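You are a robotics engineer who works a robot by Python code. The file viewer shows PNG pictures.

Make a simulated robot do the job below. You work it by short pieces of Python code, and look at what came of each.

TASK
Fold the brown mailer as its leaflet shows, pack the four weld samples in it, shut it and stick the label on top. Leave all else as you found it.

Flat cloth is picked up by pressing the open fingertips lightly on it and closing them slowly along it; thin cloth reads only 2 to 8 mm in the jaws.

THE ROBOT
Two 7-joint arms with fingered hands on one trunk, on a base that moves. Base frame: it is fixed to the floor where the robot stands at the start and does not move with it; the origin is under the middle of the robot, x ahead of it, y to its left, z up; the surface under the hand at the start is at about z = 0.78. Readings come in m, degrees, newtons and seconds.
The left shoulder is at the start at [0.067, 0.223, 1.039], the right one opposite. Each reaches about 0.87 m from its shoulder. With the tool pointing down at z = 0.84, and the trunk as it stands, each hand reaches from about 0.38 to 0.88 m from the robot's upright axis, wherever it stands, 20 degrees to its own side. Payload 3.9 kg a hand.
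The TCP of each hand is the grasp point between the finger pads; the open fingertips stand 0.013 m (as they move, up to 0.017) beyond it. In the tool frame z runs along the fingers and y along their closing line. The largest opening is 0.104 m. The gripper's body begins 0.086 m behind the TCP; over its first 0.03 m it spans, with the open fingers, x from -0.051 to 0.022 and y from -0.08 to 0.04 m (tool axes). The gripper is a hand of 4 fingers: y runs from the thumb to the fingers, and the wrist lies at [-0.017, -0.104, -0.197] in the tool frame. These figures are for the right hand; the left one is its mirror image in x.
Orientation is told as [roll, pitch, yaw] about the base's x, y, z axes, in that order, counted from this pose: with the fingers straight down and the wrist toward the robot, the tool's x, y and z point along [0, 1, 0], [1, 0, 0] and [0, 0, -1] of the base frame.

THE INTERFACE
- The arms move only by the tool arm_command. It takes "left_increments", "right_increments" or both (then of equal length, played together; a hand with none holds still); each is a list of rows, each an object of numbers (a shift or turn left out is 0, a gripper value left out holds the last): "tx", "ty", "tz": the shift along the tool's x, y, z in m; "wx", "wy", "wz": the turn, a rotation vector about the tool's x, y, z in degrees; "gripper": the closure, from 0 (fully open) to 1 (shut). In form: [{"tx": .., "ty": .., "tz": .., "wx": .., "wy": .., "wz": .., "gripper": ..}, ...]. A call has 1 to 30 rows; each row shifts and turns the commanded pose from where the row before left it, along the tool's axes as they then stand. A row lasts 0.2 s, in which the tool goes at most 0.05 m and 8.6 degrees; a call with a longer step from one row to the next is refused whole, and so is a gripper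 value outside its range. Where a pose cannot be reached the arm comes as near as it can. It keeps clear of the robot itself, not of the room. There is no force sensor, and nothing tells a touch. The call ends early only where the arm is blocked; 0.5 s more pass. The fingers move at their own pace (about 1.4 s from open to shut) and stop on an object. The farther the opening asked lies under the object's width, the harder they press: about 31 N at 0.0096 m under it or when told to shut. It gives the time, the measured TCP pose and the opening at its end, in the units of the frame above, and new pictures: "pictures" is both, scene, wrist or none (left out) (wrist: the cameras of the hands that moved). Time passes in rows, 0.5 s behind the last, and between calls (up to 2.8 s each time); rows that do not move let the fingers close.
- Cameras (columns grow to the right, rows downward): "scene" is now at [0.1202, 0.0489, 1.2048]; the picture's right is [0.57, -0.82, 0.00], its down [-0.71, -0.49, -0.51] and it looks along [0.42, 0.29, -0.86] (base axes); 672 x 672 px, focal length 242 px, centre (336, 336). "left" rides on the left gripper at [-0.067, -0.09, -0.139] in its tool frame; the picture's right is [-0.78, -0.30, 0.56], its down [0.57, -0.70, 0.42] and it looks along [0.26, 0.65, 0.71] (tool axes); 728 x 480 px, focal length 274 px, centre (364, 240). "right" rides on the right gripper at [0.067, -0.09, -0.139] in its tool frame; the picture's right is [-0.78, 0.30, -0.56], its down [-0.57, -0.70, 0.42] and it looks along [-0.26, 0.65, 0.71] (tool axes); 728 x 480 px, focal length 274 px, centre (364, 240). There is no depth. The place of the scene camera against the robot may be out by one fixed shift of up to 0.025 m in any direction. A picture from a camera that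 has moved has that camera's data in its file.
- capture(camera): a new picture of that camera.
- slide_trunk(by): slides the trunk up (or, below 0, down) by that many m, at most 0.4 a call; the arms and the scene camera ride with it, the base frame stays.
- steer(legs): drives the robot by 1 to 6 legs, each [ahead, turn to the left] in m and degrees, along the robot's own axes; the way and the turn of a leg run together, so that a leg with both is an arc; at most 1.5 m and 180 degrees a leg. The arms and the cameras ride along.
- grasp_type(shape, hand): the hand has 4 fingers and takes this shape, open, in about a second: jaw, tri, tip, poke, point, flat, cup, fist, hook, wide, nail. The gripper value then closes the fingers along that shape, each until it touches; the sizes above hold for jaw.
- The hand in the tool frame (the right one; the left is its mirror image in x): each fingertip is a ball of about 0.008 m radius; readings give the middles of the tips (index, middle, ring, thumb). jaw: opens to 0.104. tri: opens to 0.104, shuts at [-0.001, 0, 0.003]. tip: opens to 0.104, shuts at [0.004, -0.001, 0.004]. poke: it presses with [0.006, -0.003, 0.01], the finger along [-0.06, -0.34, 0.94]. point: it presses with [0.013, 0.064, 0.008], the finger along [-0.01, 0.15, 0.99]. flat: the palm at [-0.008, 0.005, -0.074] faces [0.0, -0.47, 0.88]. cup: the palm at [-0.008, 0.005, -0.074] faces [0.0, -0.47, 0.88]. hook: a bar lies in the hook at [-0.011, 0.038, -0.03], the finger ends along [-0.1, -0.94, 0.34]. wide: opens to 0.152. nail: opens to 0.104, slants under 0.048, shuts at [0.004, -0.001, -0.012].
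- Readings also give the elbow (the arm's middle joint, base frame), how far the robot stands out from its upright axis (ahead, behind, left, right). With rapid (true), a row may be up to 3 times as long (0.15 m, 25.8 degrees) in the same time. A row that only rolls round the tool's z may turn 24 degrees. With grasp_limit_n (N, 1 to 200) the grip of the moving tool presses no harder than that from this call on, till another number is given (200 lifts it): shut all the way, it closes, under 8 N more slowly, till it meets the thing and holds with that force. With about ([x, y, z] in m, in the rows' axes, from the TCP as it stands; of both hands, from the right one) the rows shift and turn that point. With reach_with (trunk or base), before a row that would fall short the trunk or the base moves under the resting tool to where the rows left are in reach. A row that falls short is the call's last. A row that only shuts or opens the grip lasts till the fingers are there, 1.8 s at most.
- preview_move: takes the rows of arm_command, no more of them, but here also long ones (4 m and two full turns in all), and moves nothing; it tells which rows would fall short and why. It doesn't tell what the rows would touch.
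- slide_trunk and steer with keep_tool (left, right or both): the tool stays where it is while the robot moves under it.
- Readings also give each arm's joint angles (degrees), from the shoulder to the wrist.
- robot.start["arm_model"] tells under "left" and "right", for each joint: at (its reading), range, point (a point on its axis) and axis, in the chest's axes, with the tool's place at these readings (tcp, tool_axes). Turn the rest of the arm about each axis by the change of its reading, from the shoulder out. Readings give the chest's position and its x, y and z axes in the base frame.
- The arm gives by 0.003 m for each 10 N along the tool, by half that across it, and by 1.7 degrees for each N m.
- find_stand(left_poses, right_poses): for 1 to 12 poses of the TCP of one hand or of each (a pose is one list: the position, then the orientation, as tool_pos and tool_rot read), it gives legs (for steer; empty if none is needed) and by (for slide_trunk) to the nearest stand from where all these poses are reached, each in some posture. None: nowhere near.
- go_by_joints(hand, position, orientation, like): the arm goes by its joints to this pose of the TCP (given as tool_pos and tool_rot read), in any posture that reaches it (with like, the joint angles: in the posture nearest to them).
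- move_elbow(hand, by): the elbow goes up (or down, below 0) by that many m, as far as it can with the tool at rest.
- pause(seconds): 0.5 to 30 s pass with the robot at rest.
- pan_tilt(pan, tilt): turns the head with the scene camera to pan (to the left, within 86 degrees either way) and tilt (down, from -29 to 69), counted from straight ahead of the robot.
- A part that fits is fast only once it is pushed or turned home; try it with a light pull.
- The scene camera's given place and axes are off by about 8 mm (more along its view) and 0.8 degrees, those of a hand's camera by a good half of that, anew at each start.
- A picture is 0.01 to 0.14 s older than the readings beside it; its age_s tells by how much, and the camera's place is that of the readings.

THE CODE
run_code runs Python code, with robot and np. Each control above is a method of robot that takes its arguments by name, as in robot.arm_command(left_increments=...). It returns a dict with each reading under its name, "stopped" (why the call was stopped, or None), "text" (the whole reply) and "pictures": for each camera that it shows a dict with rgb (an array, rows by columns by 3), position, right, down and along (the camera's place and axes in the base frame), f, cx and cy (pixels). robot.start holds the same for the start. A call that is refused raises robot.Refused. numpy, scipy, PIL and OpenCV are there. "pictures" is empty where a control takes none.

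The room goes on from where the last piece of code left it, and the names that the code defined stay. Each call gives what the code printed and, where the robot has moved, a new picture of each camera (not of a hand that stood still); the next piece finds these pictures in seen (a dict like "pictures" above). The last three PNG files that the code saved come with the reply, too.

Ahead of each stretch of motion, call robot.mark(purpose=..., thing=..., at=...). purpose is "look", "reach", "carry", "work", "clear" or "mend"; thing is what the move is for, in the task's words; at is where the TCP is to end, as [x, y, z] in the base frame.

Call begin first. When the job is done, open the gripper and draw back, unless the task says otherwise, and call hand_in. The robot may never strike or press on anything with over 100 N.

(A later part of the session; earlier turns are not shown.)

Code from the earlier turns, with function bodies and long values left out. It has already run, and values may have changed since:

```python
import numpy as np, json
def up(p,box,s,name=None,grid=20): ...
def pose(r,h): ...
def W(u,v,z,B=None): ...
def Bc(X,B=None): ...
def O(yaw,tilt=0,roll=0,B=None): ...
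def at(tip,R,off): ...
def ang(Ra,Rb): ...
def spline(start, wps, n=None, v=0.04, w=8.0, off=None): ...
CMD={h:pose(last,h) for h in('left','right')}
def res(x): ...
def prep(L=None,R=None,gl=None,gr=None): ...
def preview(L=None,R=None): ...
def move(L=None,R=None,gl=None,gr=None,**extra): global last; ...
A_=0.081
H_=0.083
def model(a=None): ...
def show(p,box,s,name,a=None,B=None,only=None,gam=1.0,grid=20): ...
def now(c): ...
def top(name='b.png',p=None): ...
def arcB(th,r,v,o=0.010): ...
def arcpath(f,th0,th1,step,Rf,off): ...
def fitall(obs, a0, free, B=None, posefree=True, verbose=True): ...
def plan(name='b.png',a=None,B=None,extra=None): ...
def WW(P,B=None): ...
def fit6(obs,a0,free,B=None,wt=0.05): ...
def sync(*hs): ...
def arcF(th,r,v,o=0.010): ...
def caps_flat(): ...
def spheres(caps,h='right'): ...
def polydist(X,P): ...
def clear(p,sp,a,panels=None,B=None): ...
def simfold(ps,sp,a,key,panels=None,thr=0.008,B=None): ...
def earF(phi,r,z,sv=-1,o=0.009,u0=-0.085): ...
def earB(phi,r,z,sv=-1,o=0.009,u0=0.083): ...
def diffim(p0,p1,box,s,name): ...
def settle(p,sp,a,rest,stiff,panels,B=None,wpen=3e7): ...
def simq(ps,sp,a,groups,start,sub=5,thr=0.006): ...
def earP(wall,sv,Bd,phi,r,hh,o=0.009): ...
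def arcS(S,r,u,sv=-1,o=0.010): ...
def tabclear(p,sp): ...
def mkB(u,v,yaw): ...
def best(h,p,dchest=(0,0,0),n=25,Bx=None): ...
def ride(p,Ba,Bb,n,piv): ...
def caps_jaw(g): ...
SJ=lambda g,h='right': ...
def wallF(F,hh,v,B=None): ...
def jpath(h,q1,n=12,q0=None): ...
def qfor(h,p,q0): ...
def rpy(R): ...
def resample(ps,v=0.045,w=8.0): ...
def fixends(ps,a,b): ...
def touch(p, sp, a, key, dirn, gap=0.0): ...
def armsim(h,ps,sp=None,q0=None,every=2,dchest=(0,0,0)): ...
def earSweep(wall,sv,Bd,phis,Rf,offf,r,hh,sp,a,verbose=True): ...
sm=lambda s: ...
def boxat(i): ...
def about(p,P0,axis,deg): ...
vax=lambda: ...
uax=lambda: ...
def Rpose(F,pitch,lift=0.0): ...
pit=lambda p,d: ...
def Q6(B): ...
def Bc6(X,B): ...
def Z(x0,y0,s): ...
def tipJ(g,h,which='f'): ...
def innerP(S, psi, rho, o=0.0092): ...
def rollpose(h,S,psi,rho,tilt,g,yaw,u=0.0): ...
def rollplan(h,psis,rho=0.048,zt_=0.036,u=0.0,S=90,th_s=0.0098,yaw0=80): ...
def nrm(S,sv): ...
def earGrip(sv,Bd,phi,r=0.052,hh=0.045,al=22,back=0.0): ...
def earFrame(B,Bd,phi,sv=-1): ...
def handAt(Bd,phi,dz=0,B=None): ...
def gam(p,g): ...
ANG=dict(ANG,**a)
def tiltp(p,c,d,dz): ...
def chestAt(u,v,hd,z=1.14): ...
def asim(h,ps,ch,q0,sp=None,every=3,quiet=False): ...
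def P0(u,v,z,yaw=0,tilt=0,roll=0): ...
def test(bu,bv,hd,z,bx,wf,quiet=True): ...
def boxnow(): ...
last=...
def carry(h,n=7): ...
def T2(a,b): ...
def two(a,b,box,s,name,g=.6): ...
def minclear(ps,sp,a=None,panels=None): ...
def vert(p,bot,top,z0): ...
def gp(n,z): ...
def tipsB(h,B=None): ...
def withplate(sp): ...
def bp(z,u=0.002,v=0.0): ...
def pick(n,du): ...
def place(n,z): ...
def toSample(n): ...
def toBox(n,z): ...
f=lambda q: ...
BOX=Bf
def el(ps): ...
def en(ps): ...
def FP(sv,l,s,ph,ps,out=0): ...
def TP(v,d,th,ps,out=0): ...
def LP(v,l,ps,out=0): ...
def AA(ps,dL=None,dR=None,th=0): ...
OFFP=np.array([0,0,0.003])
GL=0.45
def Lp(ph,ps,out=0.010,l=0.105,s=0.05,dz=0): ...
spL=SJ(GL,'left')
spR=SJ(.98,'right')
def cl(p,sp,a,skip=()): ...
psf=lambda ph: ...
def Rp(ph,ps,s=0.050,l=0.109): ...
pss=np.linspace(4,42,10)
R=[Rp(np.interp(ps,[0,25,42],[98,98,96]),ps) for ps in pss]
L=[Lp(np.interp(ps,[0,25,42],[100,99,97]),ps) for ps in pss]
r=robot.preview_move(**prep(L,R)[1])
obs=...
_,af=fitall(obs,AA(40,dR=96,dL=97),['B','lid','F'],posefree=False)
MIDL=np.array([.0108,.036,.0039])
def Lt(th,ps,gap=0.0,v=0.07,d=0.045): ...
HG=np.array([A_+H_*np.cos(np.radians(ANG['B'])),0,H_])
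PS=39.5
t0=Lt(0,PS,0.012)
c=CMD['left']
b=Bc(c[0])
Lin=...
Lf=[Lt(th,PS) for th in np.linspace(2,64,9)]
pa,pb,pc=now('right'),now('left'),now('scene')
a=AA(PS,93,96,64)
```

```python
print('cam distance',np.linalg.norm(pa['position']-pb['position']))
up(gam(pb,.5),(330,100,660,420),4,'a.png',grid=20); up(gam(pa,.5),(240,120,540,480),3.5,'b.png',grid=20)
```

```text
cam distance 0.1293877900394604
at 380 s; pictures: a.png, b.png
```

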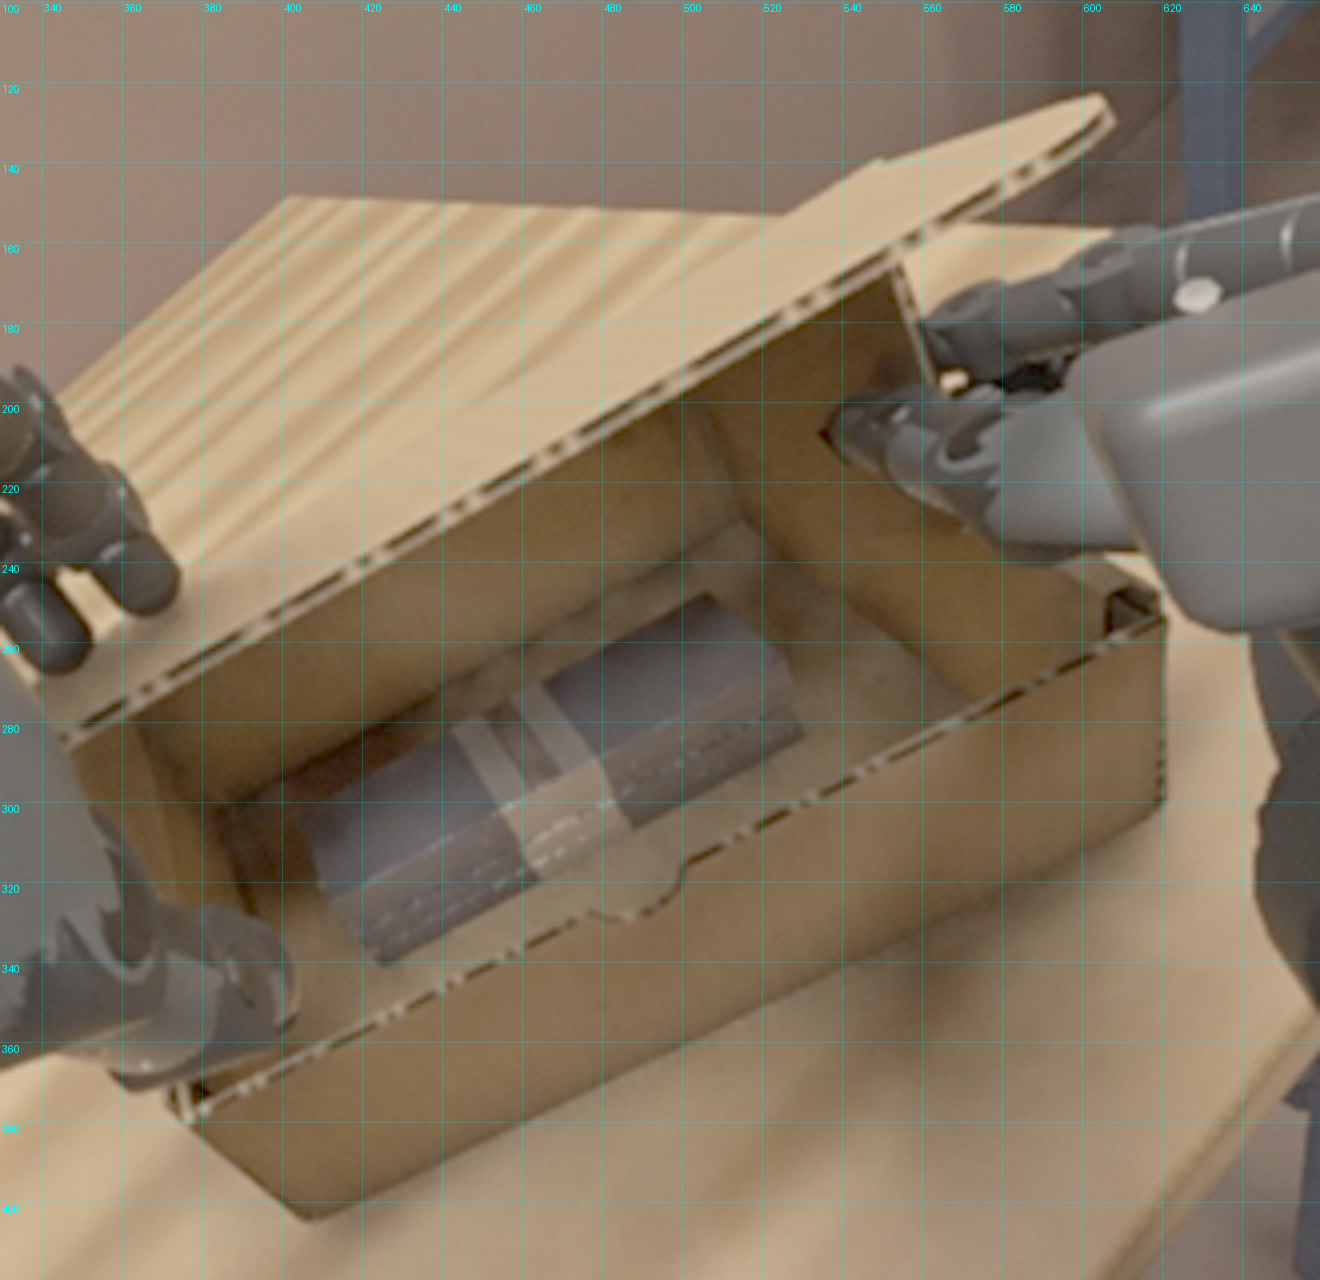

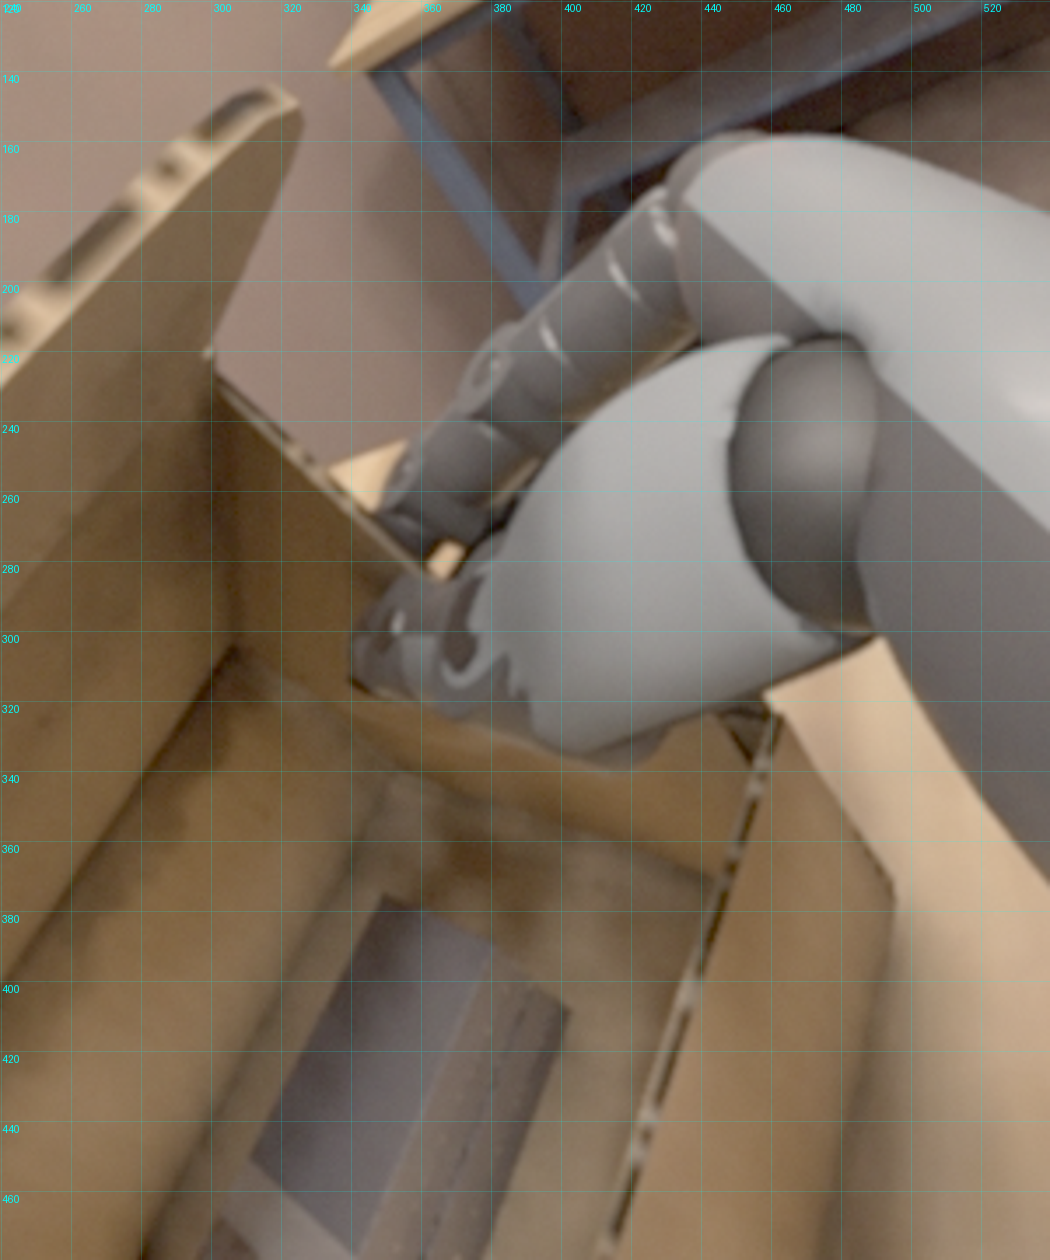

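```python
obs=[(pb,(376,378.5),'F',2),(pb,(620.5,255),'F',1),(pb,(406,405),'base',3),(pb,(620,301),'base',0),(pb,(549,140),'lid',1),(pb,(503,199),'lid',0),(pb,(364,279),'lid',3),
 (pa,(299,221),'lid',1),(pa,(306.5,304),'lid',0),(pa,(461,322),'F',1),(pa,(495.5,376),'base',0),(pa,(317,147),'tuck',2),(pb,(606,126),'tuck',2),(pc,(521,338.5),'lid',1),(pc,(528.5,352),'tuck',2)]
B6,a6=fit6(obs,AA(50,93,96,25),['B','lid','tuck','F'])
print('psi',a6['B']+a6['lid']-90)
Bf,af=fitall(obs,AA(50,93,96,25),['B','lid','tuck','F']); print('psi',af['B']+af['lid']-90)
show(pa,(0,80,520,480),2.3,'a.png',a6,B6,only=('dR','lid','tuck','F','IR'),gam=.7); show(pb,(200,0,728,440),2.3,'b.png',a6,B6,only=('dL','dR','lid','tuck','F','B'),gam=.7)
print(tipsB('right',B6),tipsB('left',B6))
```

```text
box in B0 [ 0.0107  0.0687 -0.0003] -24.55 pitch 0.7 roll -1.2 {'B': 100.8, 'lid': 36.2, 'tuck': 16.3, 'F': 85.1} res [-2.7  3.  -1.5 -3.1  2.   1.3  0.   0.2  0.9 -1.1 -0.4 -7.3 -4.3  0.
  2.  -2.3  6.6  1.   0.3  2.6 -1.  -1.   2.   0.  -4.6 -1.4 -1.8  0.3
 -2.3 -0.5]
psi 47.05168993465722
box in B0 [0.0118 0.0701 0.    ] -24.15 {'B': np.float64(97.9), 'lid': np.float64(38.9), 'tuck': np.float64(15.9), 'F': np.float64(85.8)} res [-3.1  2.3 -2.1 -1.9  0.5  1.4 -2.1  1.6  0.9 -2.5 -2.6 -8.1 -6.4 -2.8
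  2.8 -3.3  4.2  1.   0.4  4.  -1.8  1.6  4.1 -0.3 -3.8 -4.5 -1.  -0.4
 -0.7 -1.2]
psi 46.77304905518767
[[-33.9, -116.2, 132.0], [-42.7, -115.5, 116.0], [-51.8, -113.6, 99.0], [-40.9, -100.7, 125.7]] [[-69.5, 49.8, 210.1], [-67.4, 68.9, 207.5], [-67.8, 92.4, 206.7], [-140.3, 60.0, 187.6]]
at 380 s; pictures: a.png, b.png
```

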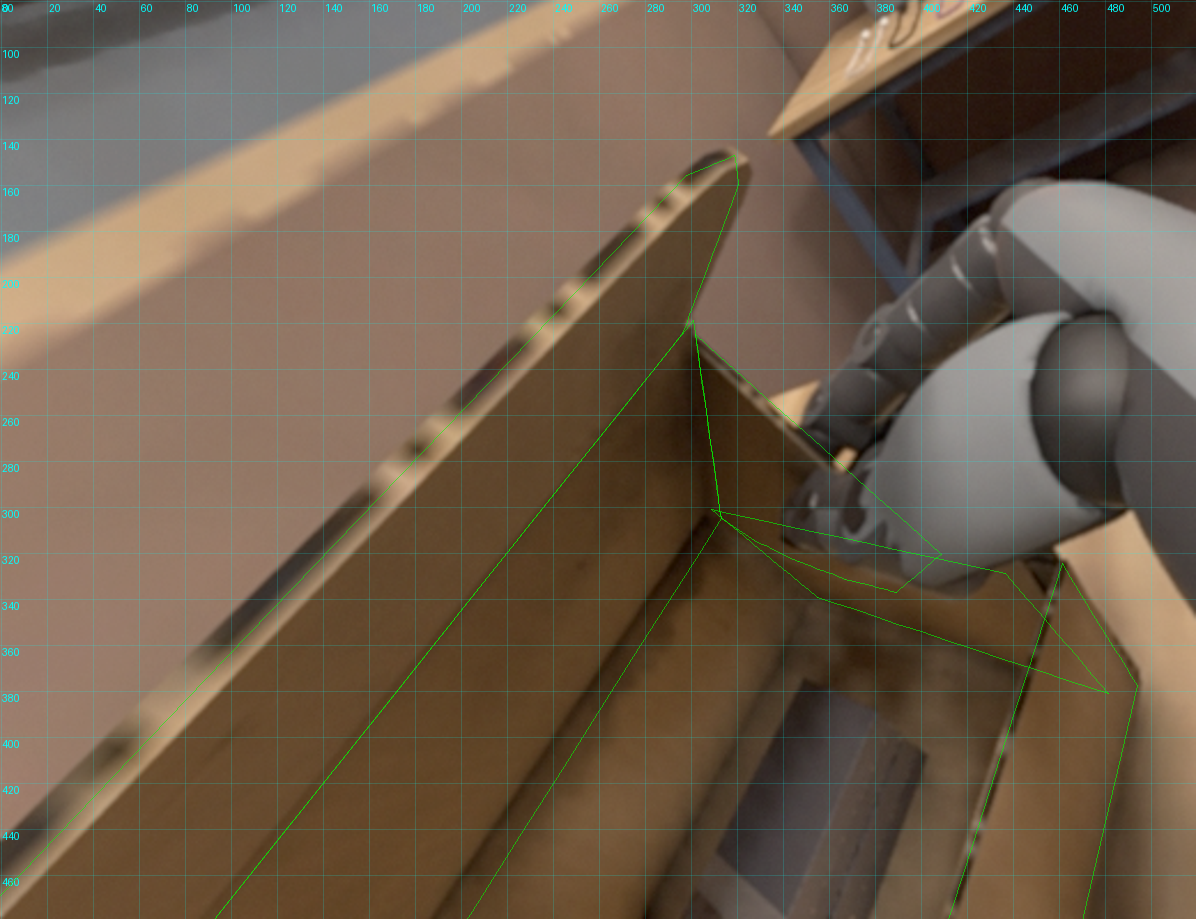

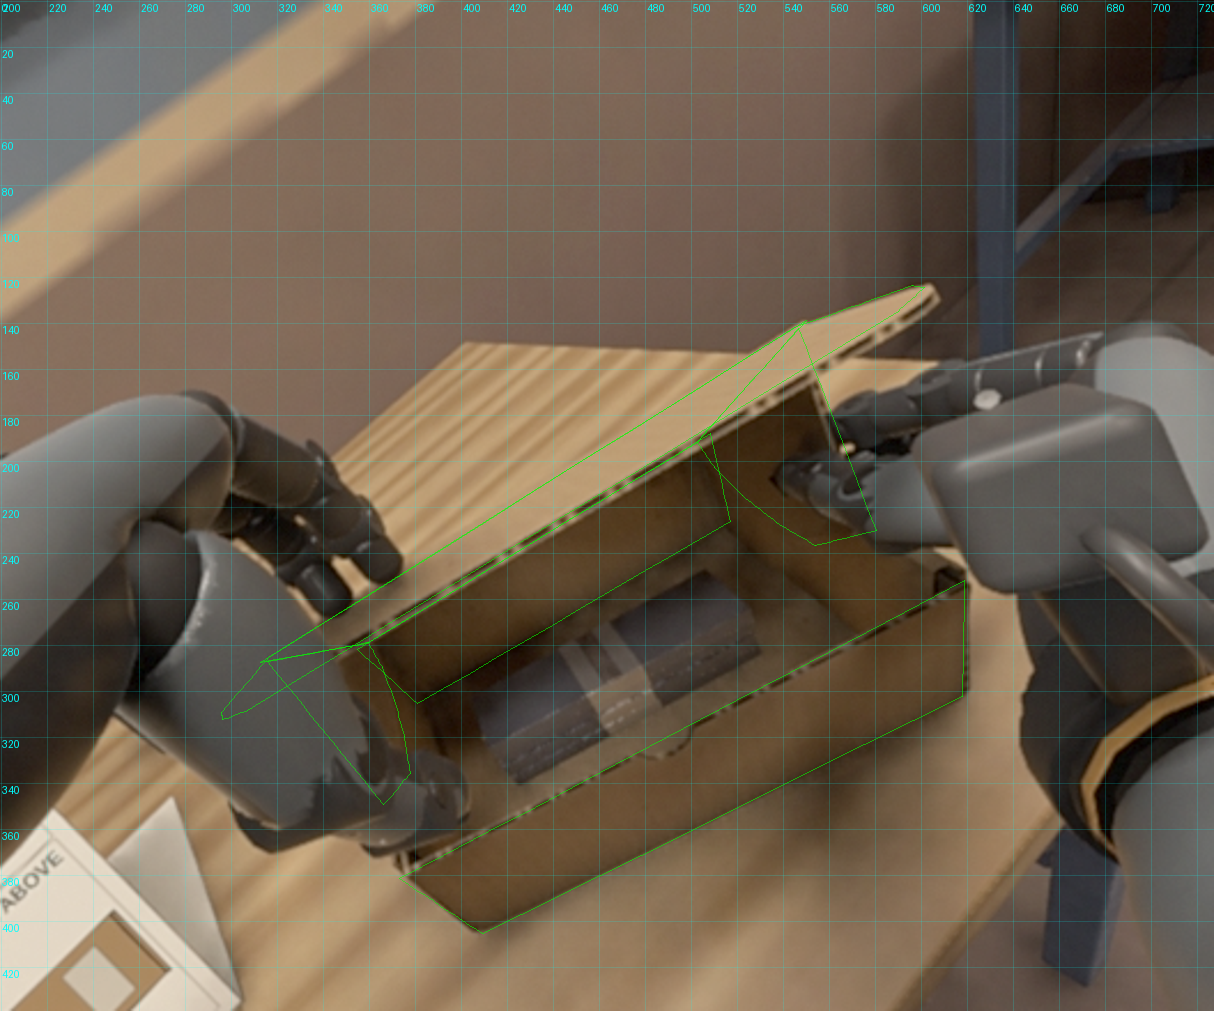

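```python
BOX=Bf
def setB(b):
    global HG
    ANG['B']=b; HG=np.array([A_+H_*np.cos(np.radians(b)),0,H_*np.sin(np.radians(b))])
setB(97); ANG['F']=86.5
def Lt(th,ps,gap=0.0,v=0.068,d=0.056):
    Rm=O(-3,np.interp(th+ps,[40,110,180],[15,20,30]),-8); p=at(TP(v,d,th,ps,0.010),Rm,MIDL)
    n=TP(v,d,th,ps,0)-TP(v,d,th,ps,1.0); p=touch((p[0]-n*0.01,p[1]),spL,AA(ps,93,93,th),'tuck',n); return (p[0]-n*gap,p[1])
print(np.round(Bc(CMD['left'][0]),3),np.round(Bc(pose(last,'left')[0]),3))
L=[Lt(16,45,0.001,d=0.04),Lt(17,44.5,0.0,d=0.054)]+[Lt(th,45,-0.002-0.004*(th-17)/45) for th in np.linspace(24,60,6)]
for p in L: print(np.round(Bc(p[0]),3),ang(CMD['left'][1],p[1]).round(1))
c=CMD['right']; R=[(c[0]+[0,0,dz],c[1]) for dz in np.linspace(0.002,0.007,len(L))]
print(cl((c[0]+[0,0,0.002],c[1]),spR,AA(45,93,96,60),skip=('dR','SR','IR','eFR','F','lid')))
robot.mark(purpose="work",thing="brown mailer's tuck flap",at=[float(x) for x in L[-1][0]])
move(L,R)
pa,pb,pc=now('right'),now('left'),now('scene'); a=AA(45,93,96,60)
show(pa,(100,120,540,480),2.8,'a.png',a,BOX,only=('dR','lid','tuck','F'),gam=.6); show(pb,(280,80,680,440),3,'b.png',a,BOX,only=('dL','lid','tuck','F'),gam=.6)
```

```text
[-0.105  0.06   0.197] [-0.105  0.06   0.202]
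[-0.106  0.058  0.216] 0.2
[-0.118  0.058  0.222] 0.2
[-0.126  0.058  0.213] 0.7
[-0.129  0.058  0.206] 1.2
[-0.13   0.058  0.198] 1.8
[-0.131  0.058  0.19 ] 2.3
[-0.131  0.058  0.182] 2.8
[-0.13   0.058  0.175] 3.3
[('tuck', -6, 'thenar'), ('eBR', 62, 'ring'), ('base', 96, 'ring')]
t 382.1 stopped None
  >> left joints allow a turn about the tool's z of: [300.0, -30.0]
  >> right joints allow a turn about the tool's z of: [50.0, -240.0]
left err mm [-0.4  1.7  7.4] deg 1.3 w 0.0547 q [ 39.  37. -69. 133.  -8. -94.  87.]
   tips(box mm) [[-96, 49, 192], [-100, 70, 191], [-95, 92, 190], [-165, 59, 166]] tool [[-9.9, 36.0, 3.9], [10.7, 31.6, 0.7], [33.1, 36.1, 0.8], [-0.3, -38.4, 3.0]]
right err mm [ 1.8  0.1 -3. ] deg 0.6 w 0.0 q [ -7.  17. -32. 111. -58. -60. 152.]
   tips(box mm) [[-32, -116, 140], [-40, -117, 125], [-49, -115, 107], [-40, -101, 135]] tool [[6.3, 6.8, 5.3], [-10.7, 5.7, 2.3], [-30.2, 1.5, 0.9], [0.2, -10.0, 3.2]]
at 382 s; pictures: scene, right, left, a.png, b.png
```

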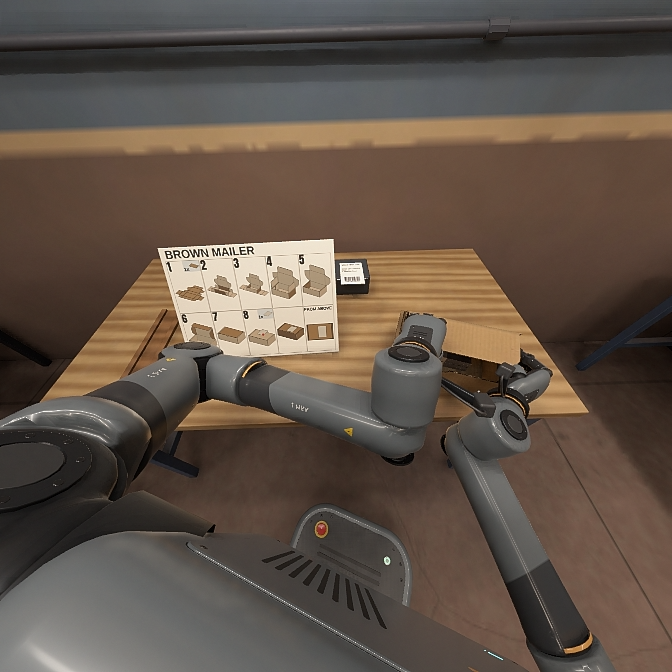

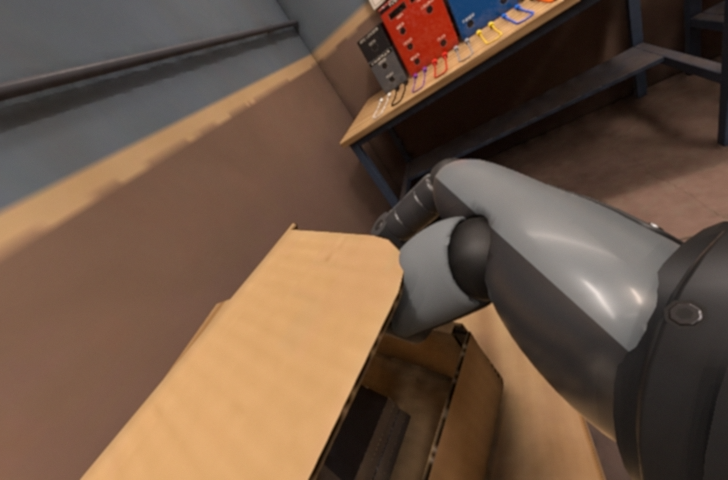

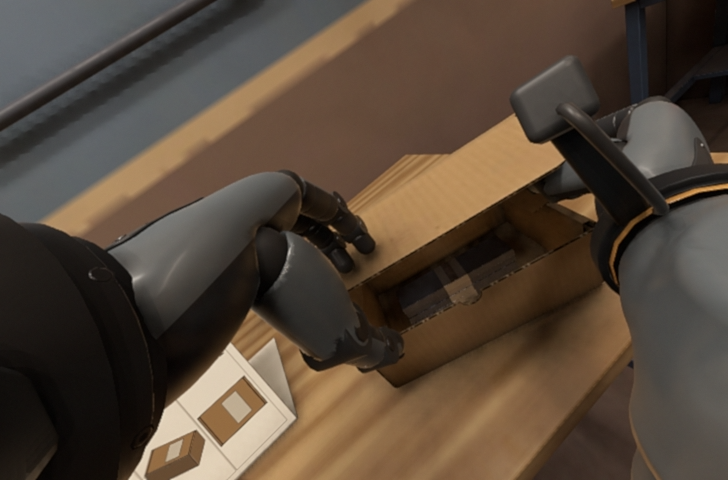

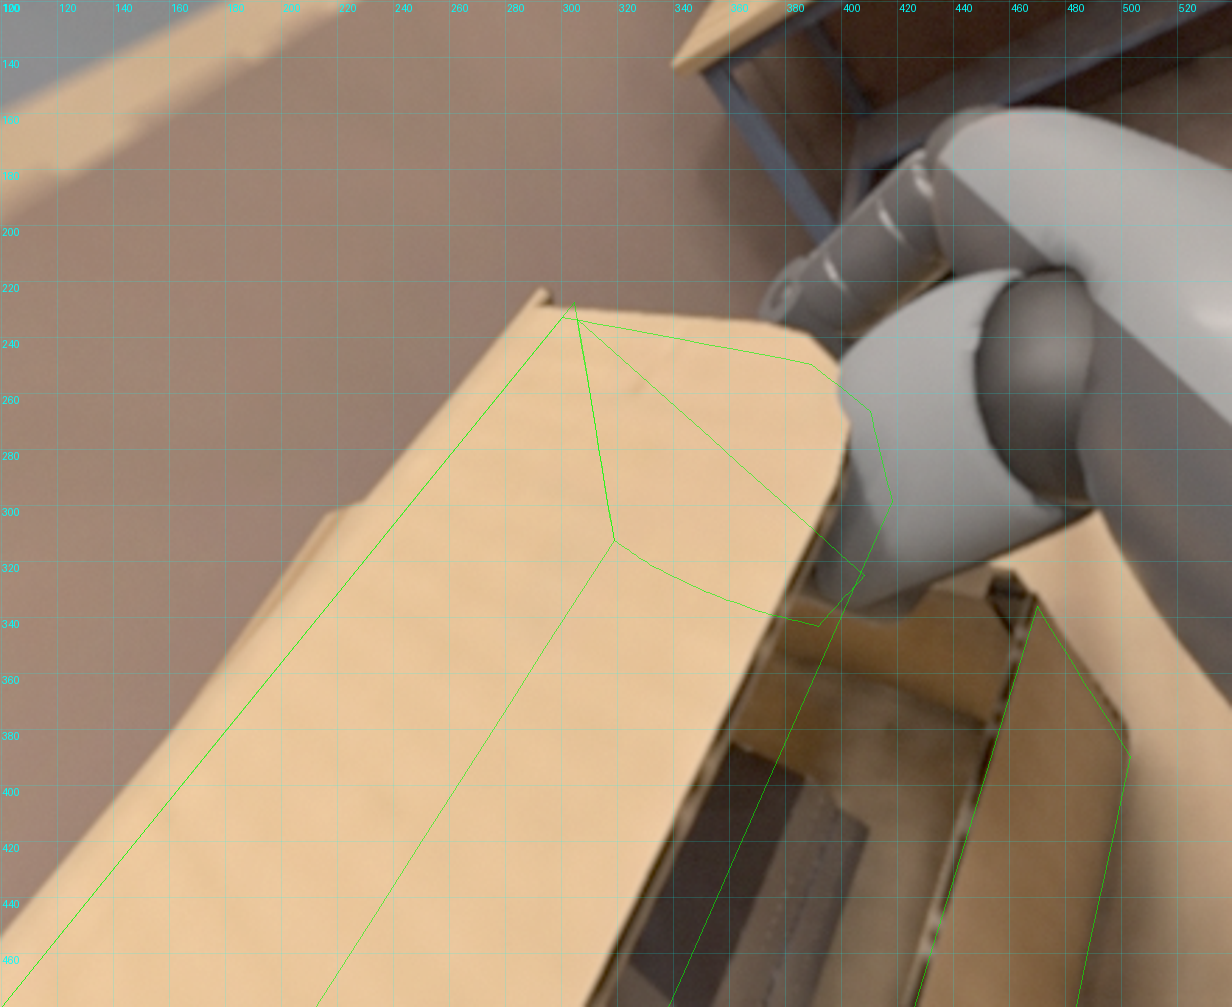

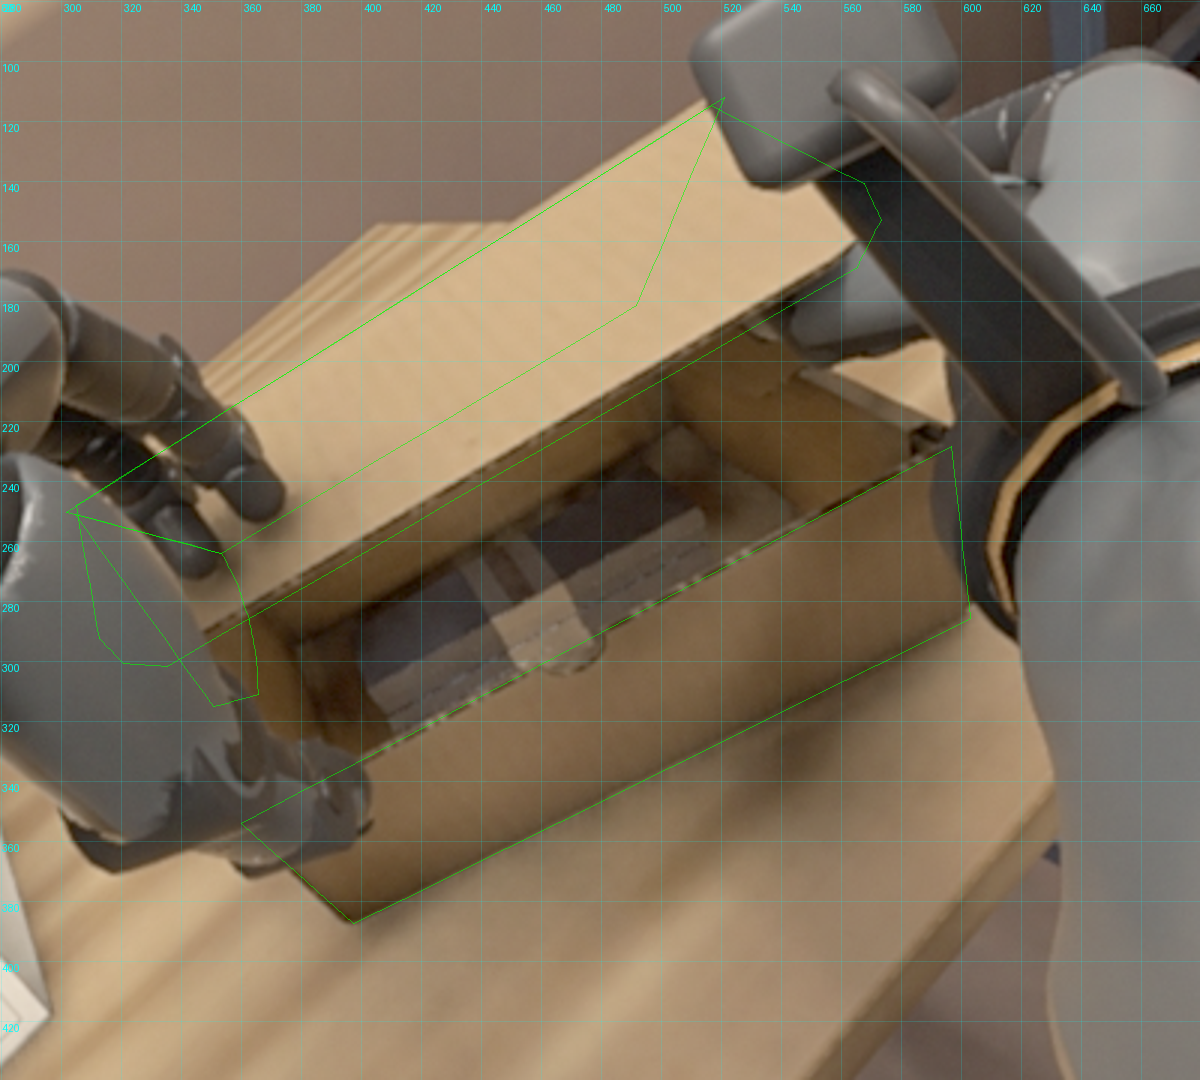

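```python
obs=[(pb,(397,387),'base',3),(pb,(602,286),'base',0),(pa,(293.5,223.5),'lid',1),(pa,(469,333),'F',1),(pa,(503,381),'base',0),(pa,(388,240),'tuck',2),(pa,(372,235.5),'tuck',1),(pc,(521,335),'lid',1)]
up(gam(pc,.6),(380,290,580,430),6,'a.png',grid=10)
Bf,af=fitall(obs[:-1],AA(45,93,96,55),['B','lid','tuck','F']); print('psi',af['B']+af['lid']-90)
Bf,af=fitall(obs[:-1],AA(45,93,96,55),['lid','tuck','F'],posefree=False); print('psi',af['B']+af['lid']-90)
def SX(g,h):
    Cc=[c for c in caps_jaw(g) if c[0]!='cam']+[('cam',np.array([.069,-.096,-.146]),np.array([.071,-.099,-.15]),.022,.022),('brk',np.array([.01,-.07,-.155]),np.array([.069,-.096,-.15]),.014,.014)]
    return spheres(Cc,h)
from scipy.spatial.distance import cdist
def hh(pl,pr,gl=GL,gr=.7):
    a,b=SX(gl,'left'),SX(gr,'right'); D=cdist(pl[0]+a[0]@pl[1].T,pr[0]+b[0]@pr[1].T)-a[1][:,None]-b[1][None]; i,j=np.unravel_index(D.argmin(),D.shape); return int(D[i,j]*1000),str(a[2][i]),str(b[2][j])
print(hh(pose(last,'left'),pose(last,'right')),np.round(Bc(pa['position']),3),np.round(Bc(pb['position']),3),np.round(Bc(CMD['right'][0]),3))
```

```text
box in B0 [0.0123 0.0692 0.    ] -23.43 {'B': np.float64(96.4), 'lid': np.float64(37.0), 'tuck': np.float64(55.1), 'F': np.float64(85.7)} res [ 0.3  1.2  2.5 -3.3  2.2 -0.6 -0.1  0.4 -1.9  3.   0.3  3.8 -1.8 -4. ]
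psi 43.34178759610381
box in B0 [0.0118 0.0701 0.    ] -24.15 {'lid': np.float64(35.9), 'tuck': np.float64(54.6), 'F': np.float64(87.2)} res [-1.   1.2  3.  -1.2  2.3 -0.6 -0.7  2.8  0.8  6.   0.3  4.  -1.9 -4.2]
psi 42.90825982376174
(61, 'cam', 'flange') [-0.167 -0.051  0.24 ] [-0.272  0.014  0.291] [-0.042 -0.111  0.139]
at 382 s; pictures: a.png
```

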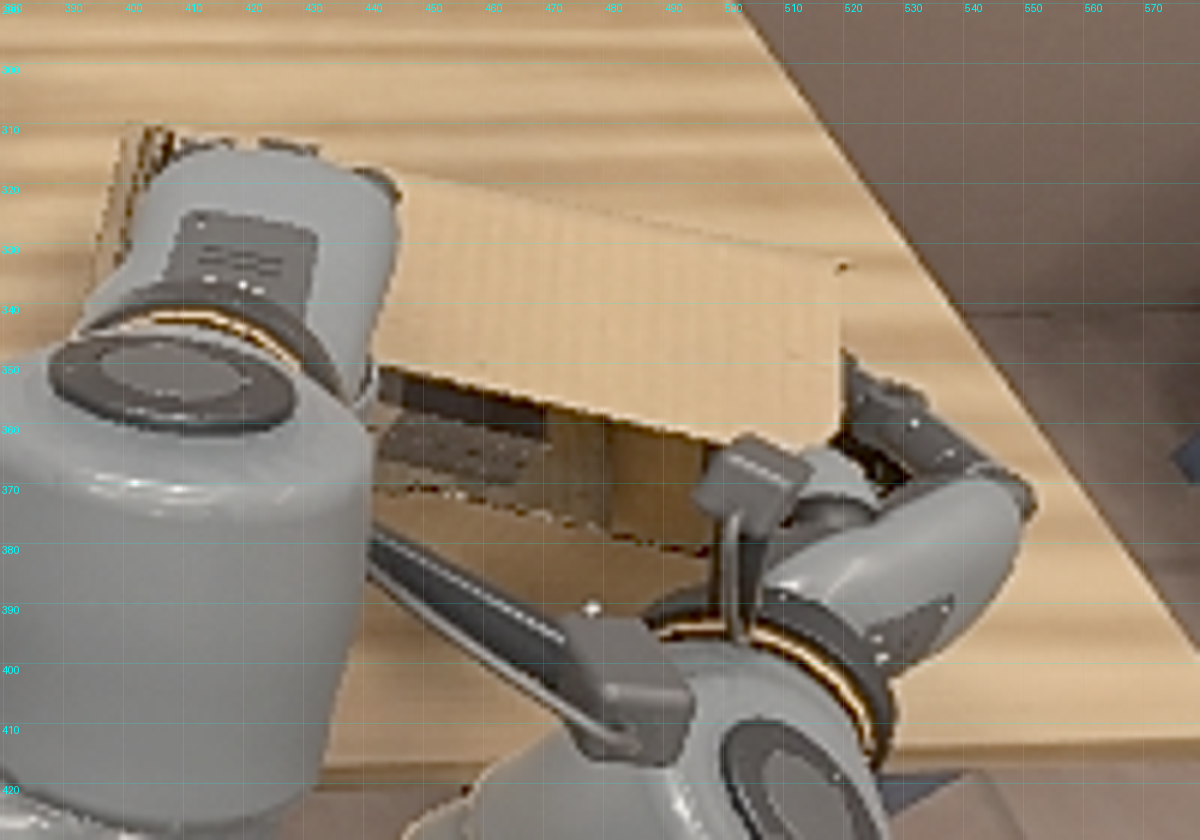

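```python
BOX=mkB(0.012,0.0695,-23.7); setB(96); ANG['F']=86
c=CMD['right']; b=Bc(c[0]); print(b, np.round(rpy(c[1])) )
Rw=[(W(b[0]-.002,b[1]-.002,b[2]-.005),c[1]),(W(b[0]-.004,b[1]-.003,b[2]-.007),c[1])]
Rw+=spline(Rw[-1],[(W(-0.085,-0.118,0.131),O(-70,0,70)),(W(-0.098,-0.175,0.137),O(-56,0,66))],v=0.022,w=7)
a=AA(44,90,89,55)
print([cl(p,SJ(.8,'right'),a)[0] for p in Rw]); print([hh(pose(last,'left'),p,gr=.8) for p in Rw])
GR=0.3; spRo=SJ(GR,'right'); MIDR=tipJ(GR,'right','f')
def Rl(ps,gap=0.0,v=-0.06,l=0.112,th=107):
    Rm=O(6,np.interp(ps,[45,90],[-4,6]),3); p=at(LP(v,l,ps,0.010),Rm,MIDR)
    n=LP(v,l,ps,0)-LP(v,l,ps,1.0); p=touch((p[0]-n*0.01,p[1]),spRo,AA(ps,90,90,th),'lid',n); return (p[0]-n*gap,p[1])
def Lt(th,ps,gap=0.0,v=0.068,d=0.052):
    Rm=O(-6,np.interp(th+ps,[40,100,150],[15,19,27]),-8); p=at(TP(v,d,th,ps,0.010),Rm,MIDL)
    n=TP(v,d,th,ps,0)-TP(v,d,th,ps,1.0); p=touch((p[0]-n*0.01,p[1]),spL,AA(ps,93,93,th),'tuck',n); return (p[0]-n*gap,p[1])
setB(93)
for ps in (45,55,65,75,90): print(ps,np.round(Bc(Rl(ps)[0]),3),cl(Rl(ps),spRo,AA(ps,90,90,107 if ps<70 else 92)),hh(Lt(107,min(ps,62)),Rl(ps),gr=GR))
r0=Rl(45,0.02)
Ru=spline(Rw[-1],[(W(-0.07,-0.19,0.195),O(-36,0,48)),(W(-0.045,-0.13,0.235),O(-10,-2,20)),(r0[0]+[0,0,0.03],r0[1]),r0],v=0.04,w=8)
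print([cl(p,spRo,AA(45,90,90,95))[0] for p in Ru]); print([hh(Lt(107,45),p,gr=GR) for p in Ru])
armsim('right',Rw+Ru,every=3)
```

```text
[-0.04361073 -0.11050563  0.1386363 ] [ 71.   0. -84.]
[('tuck', 5, 'thenar'), ('dR', 7, 'idx'), ('dR', 9, 'idx'), ('dR', 17, 'idx'), ('dR', 31, 'th'), ('dR', 41, 'th'), ('dR', 54, 'th')]
[(61, 'cam', 'flange'), (63, 'cam', 'flange'), (61, 'cam', 'cam'), (59, 'cam', 'cam'), (78, 'cam', 'cam'), (104, 'cam', 'cam'), (130, 'cam', 'cam')]
45 [-0.041 -0.054  0.177] [('lid', 0, 'idx'), ('dR', 24, 'ring'), ('tuck', 29, 'th')] (91, 'idx1', 'th2')
55 [-0.055 -0.054  0.161] [('lid', 0, 'idx'), ('dR', 24, 'ring'), ('tuck', 32, 'idx')] (93, 'idx1', 'th')
65 [-0.066 -0.054  0.143] [('lid', 0, 'mid'), ('dR', 24, 'ring'), ('tuck', 33, 'idx')] (90, 'idx', 'idx')
75 [-0.075 -0.054  0.123] [('lid', 0, 'mid'), ('dR', 24, 'ring'), ('tuck', 33, 'idx')] (76, 'cam', 'cam')
90 [-0.081 -0.054  0.092] [('lid', 0, 'mid'), ('dR', 24, 'ring'), ('IR', 26, 'ring')] (42, 'cam', 'cam')
[('tuck', 53, 'th'), ('tuck', 60, 'th'), ('tuck', 67, 'th'), ('tuck', 71, 'th'), ('tuck', 71, 'th'), ('lid', 64, 'idx'), ('lid', 54, 'idx'), ('lid', 47, 'idx'), ('lid', 42, 'mid'), ('lid', 44, 'ring'), ('tuck', 40, 'th'), ('tuck', 19, 'th')]
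[(152, 'cam', 'cam'), (173, 'cam', 'cam'), (191, 'cam', 'cam'), (199, 'idx1', 'th'), (196, 'idx1', 'th'), (188, 'idx1', 'th'), (177, 'idx1', 'th'), (165, 'idx1', 'th'), (147, 'idx1', 'th'), (117, 'idx1', 'th'), (98, 'idx2', 'th'), (93, 'idx2', 'th')]
right 0 [-8, 18, -31, 112, -57, -60, 152] err 0.0 margin 20 wrist [-0.24  0.12  0.18] leaf 361
right 3 [-17, 26, -31, 121, -53, -53, 151] err 0.0 margin 21 wrist [-0.3   0.11  0.18] leaf 414
right 6 [-23, 46, -19, 127, -33, -37, 147] err 0.0 margin 17 wrist [-0.35  0.02  0.2 ] leaf 507
right 9 [-15, 86, -13, 132, 8, -31, 137] err 0.0 margin 12 wrist [-0.32 -0.06  0.3 ] leaf 569
right 12 [16, 97, -29, 133, 49, -37, 99] err 0.0 margin 11 wrist [-0.27 -0.07  0.38] leaf 563
right 15 [43, 79, -41, 127, 61, -64, 70] err 0.0 margin 17 wrist [-0.19 -0.03  0.42] leaf 498
right 18 [54, 64, -54, 120, 53, -73, 61] err 0.0 margin 24 wrist [-0.13  0.03  0.39] leaf 407
at 382 s; pictures: none, as the robot has not moved
```

```python
preview(None,Rw+Ru)
robot.mark(purpose="clear",thing="brown mailer's right dust flap",at=[float(x) for x in Rw[-1][0]])
move(None,Rw,gr=[.8]*5+[.6,.5])
pa,pb,pc=now('right'),now('left'),now('scene'); setB(96); a=AA(44,90,89,55)
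show(pa,(100,120,540,480),2.8,'a.png',a,BOX,only=('dR','lid','tuck','F','B'),gam=.6); show(pb,(280,80,680,440),3,'b.png',a,BOX,only=('dL','lid','tuck','F'),gam=.6)
```

```text
rows 19 every row is in reach
right fingertips at the last pose, as now bent (base frame): [[0.309, 0.223, 0.966], [0.308, 0.205, 0.968], [0.303, 0.186, 0.97], [0.292, 0.216, 0.969]]
t 384.2 stopped None
  >> right joints allow a turn about the tool's z of: [110.0, -20.0]
left err mm [-1.3  0.6  0.9] deg 0.5 w 0.0569 q [ 39.  37. -69. 133.  -8. -93.  87.]
   tips(box mm) [[-97, 49, 185], [-94, 70, 182], [-95, 92, 183], [-167, 60, 160]] tool [[-9.9, 36.0, 3.9], [11.8, 37.2, 4.9], [32.6, 36.5, 0.6], [-0.3, -38.4, 3.0]]
right err mm [0.9 0.6 0.9] deg 0.1 w 0.0505 q [-23.  44. -19. 127. -32. -36. 145.]
   tips(box mm) [[-71, -199, 146], [-79, -204, 126], [-88, -210, 109], [-114, -144, 136]] tool [[10.7, 34.6, 3.8], [-11.4, 34.4, 3.8], [-31.9, 34.5, 0.2], [-0.2, -34.9, 3.3]]
at 384 s; pictures: scene, right, left, a.png, b.png
```

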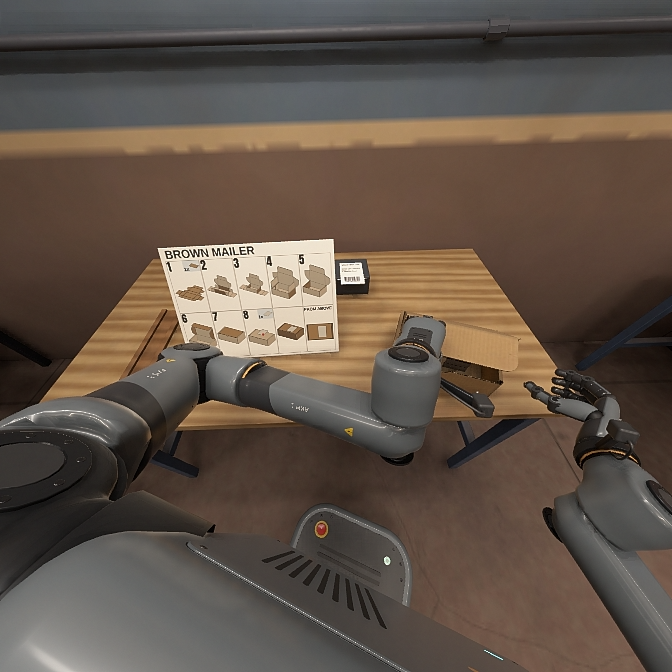

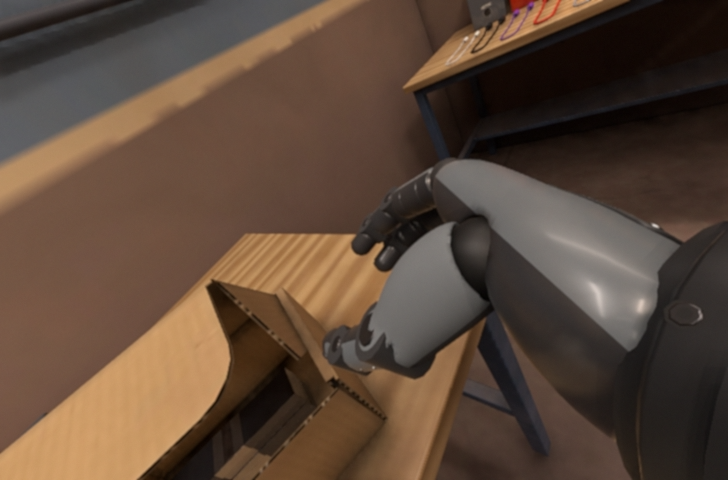

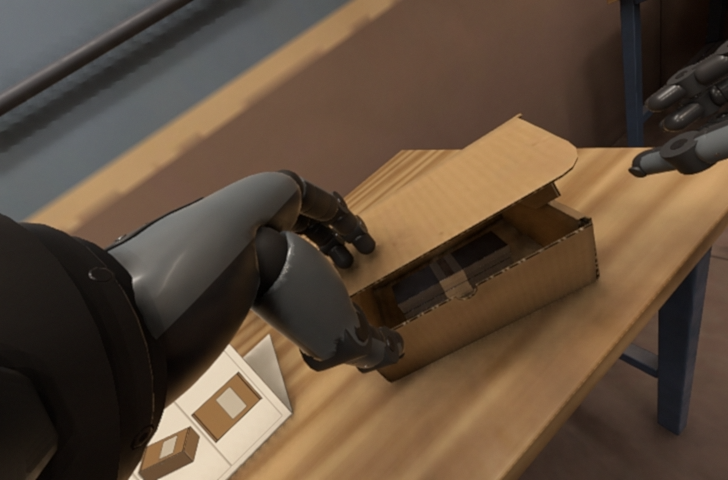

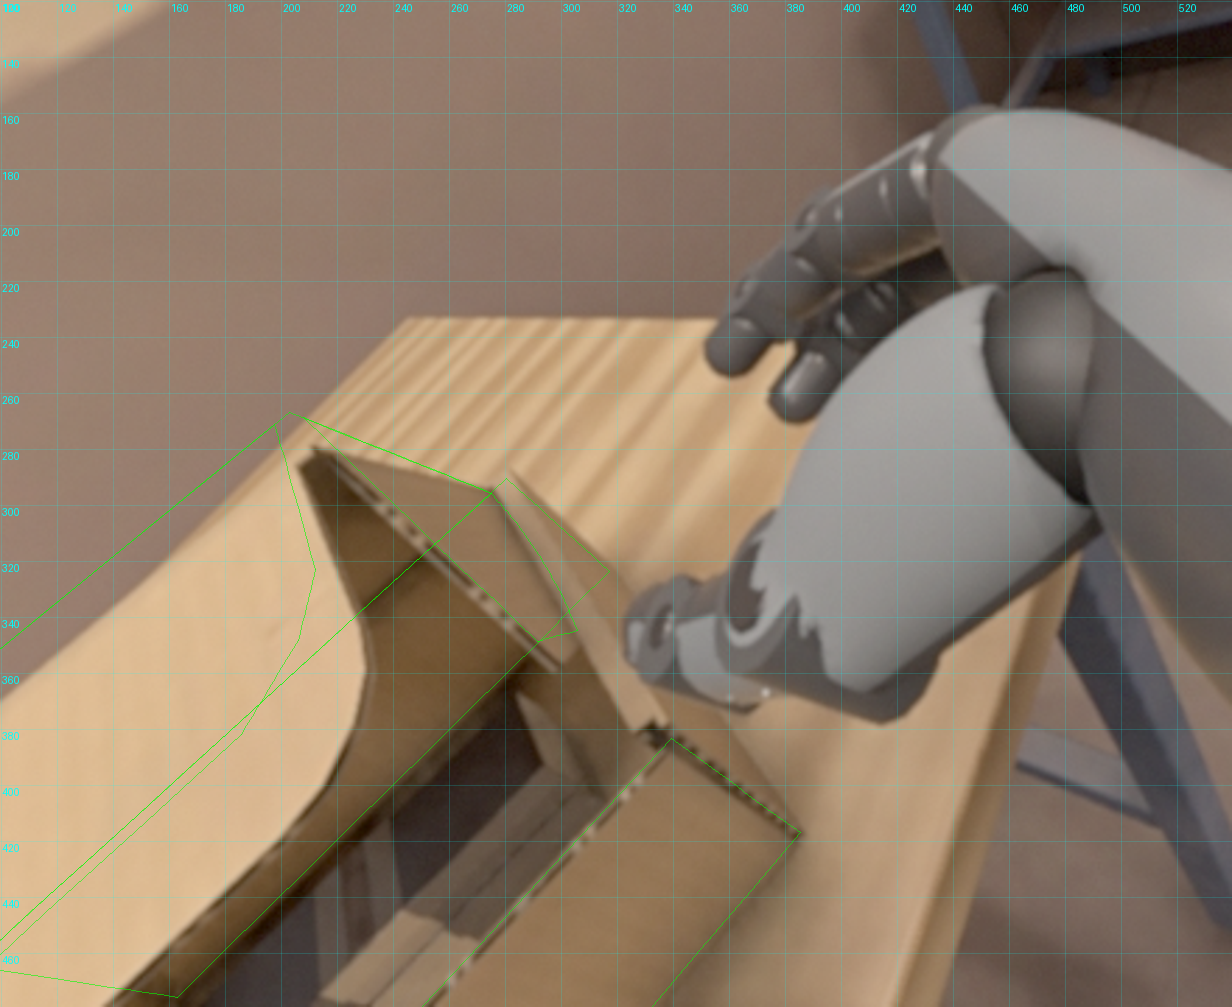

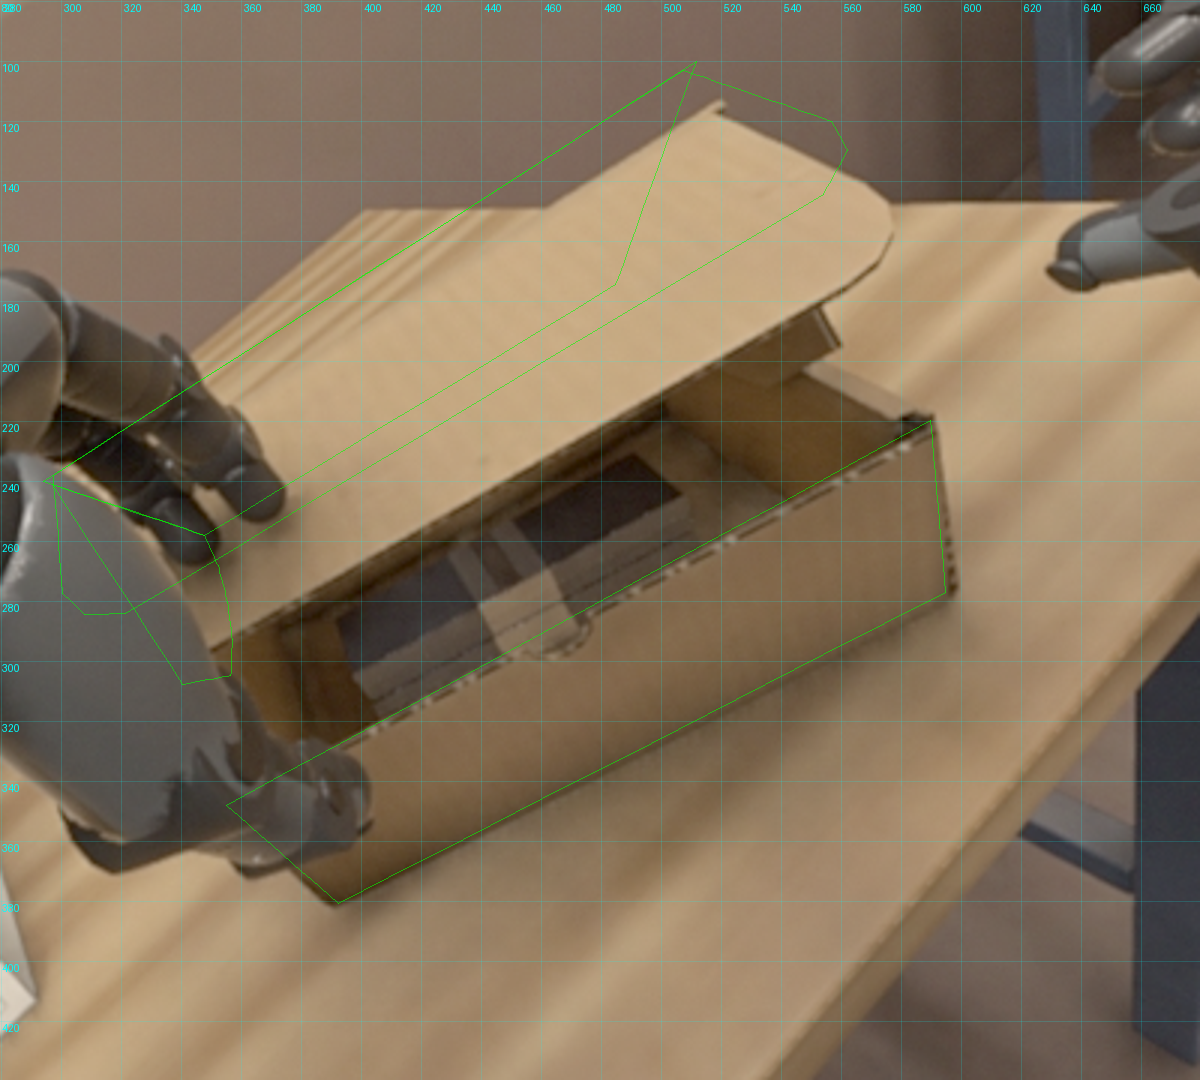

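```python
obs=[(pb,(391,382),'base',3),(pb,(597,278),'base',0),(pb,(590.5,220),'F',1),(pb,(520,114.5),'lid',1),(pb,(576,148),'tuck',2),(pb,(567.5,140),'tuck',1),(pb,(559,195),'dR',5),
 (pa,(213,280),'lid',1),(pa,(339,382.5),'F',1),(pa,(385.5,417),'base',0),(pa,(299,358),'dR',5),(pa,(276,294),'lid',0),(pa,(229,342),'tuck',1),(pa,(228,378),'tuck',2)]
Bf,af=fitall(obs,AA(48,90,89,60),['B','lid','tuck','F','dR']); print('psi',af['B']+af['lid']-90)
M=model(af); K=M['lid'][1]; print('K',K,'tips',tipsB('left',Bf))
show(pa,(100,220,440,480),3.5,'a.png',af,Bf,only=('dR','lid','tuck','F','B'),gam=.6); show(pb,(280,80,680,440),3,'b.png',af,Bf,only=('dL','dR','lid','tuck','F'),gam=.6)
```

```text
box in B0 [0.0115 0.07   0.    ] -23.99 {'B': np.float64(95.4), 'lid': np.float64(43.2), 'tuck': np.float64(53.4), 'F': np.float64(86.8), 'dR': np.float64(89.4)} res [-0.5 -0.3  0.1 -1.  -1.4  0.1  0.6 -3.2 -1.9  1.7  0.6 -2.1 -0.4 -0.1
  1.1  1.3 -0.4  1.6  1.6 -0.   1.9  1.5 -1.   1.7  1.7  3.9 -1.  -4.5]
psi 48.60923084158398
K [-0.04382241 -0.113       0.18577957] tips [[-96.4, 48.4, 185.3], [-93.6, 69.6, 181.8], [-94.4, 90.9, 182.7], [-166.1, 58.9, 159.7]]
at 384 s; pictures: a.png, b.png
```

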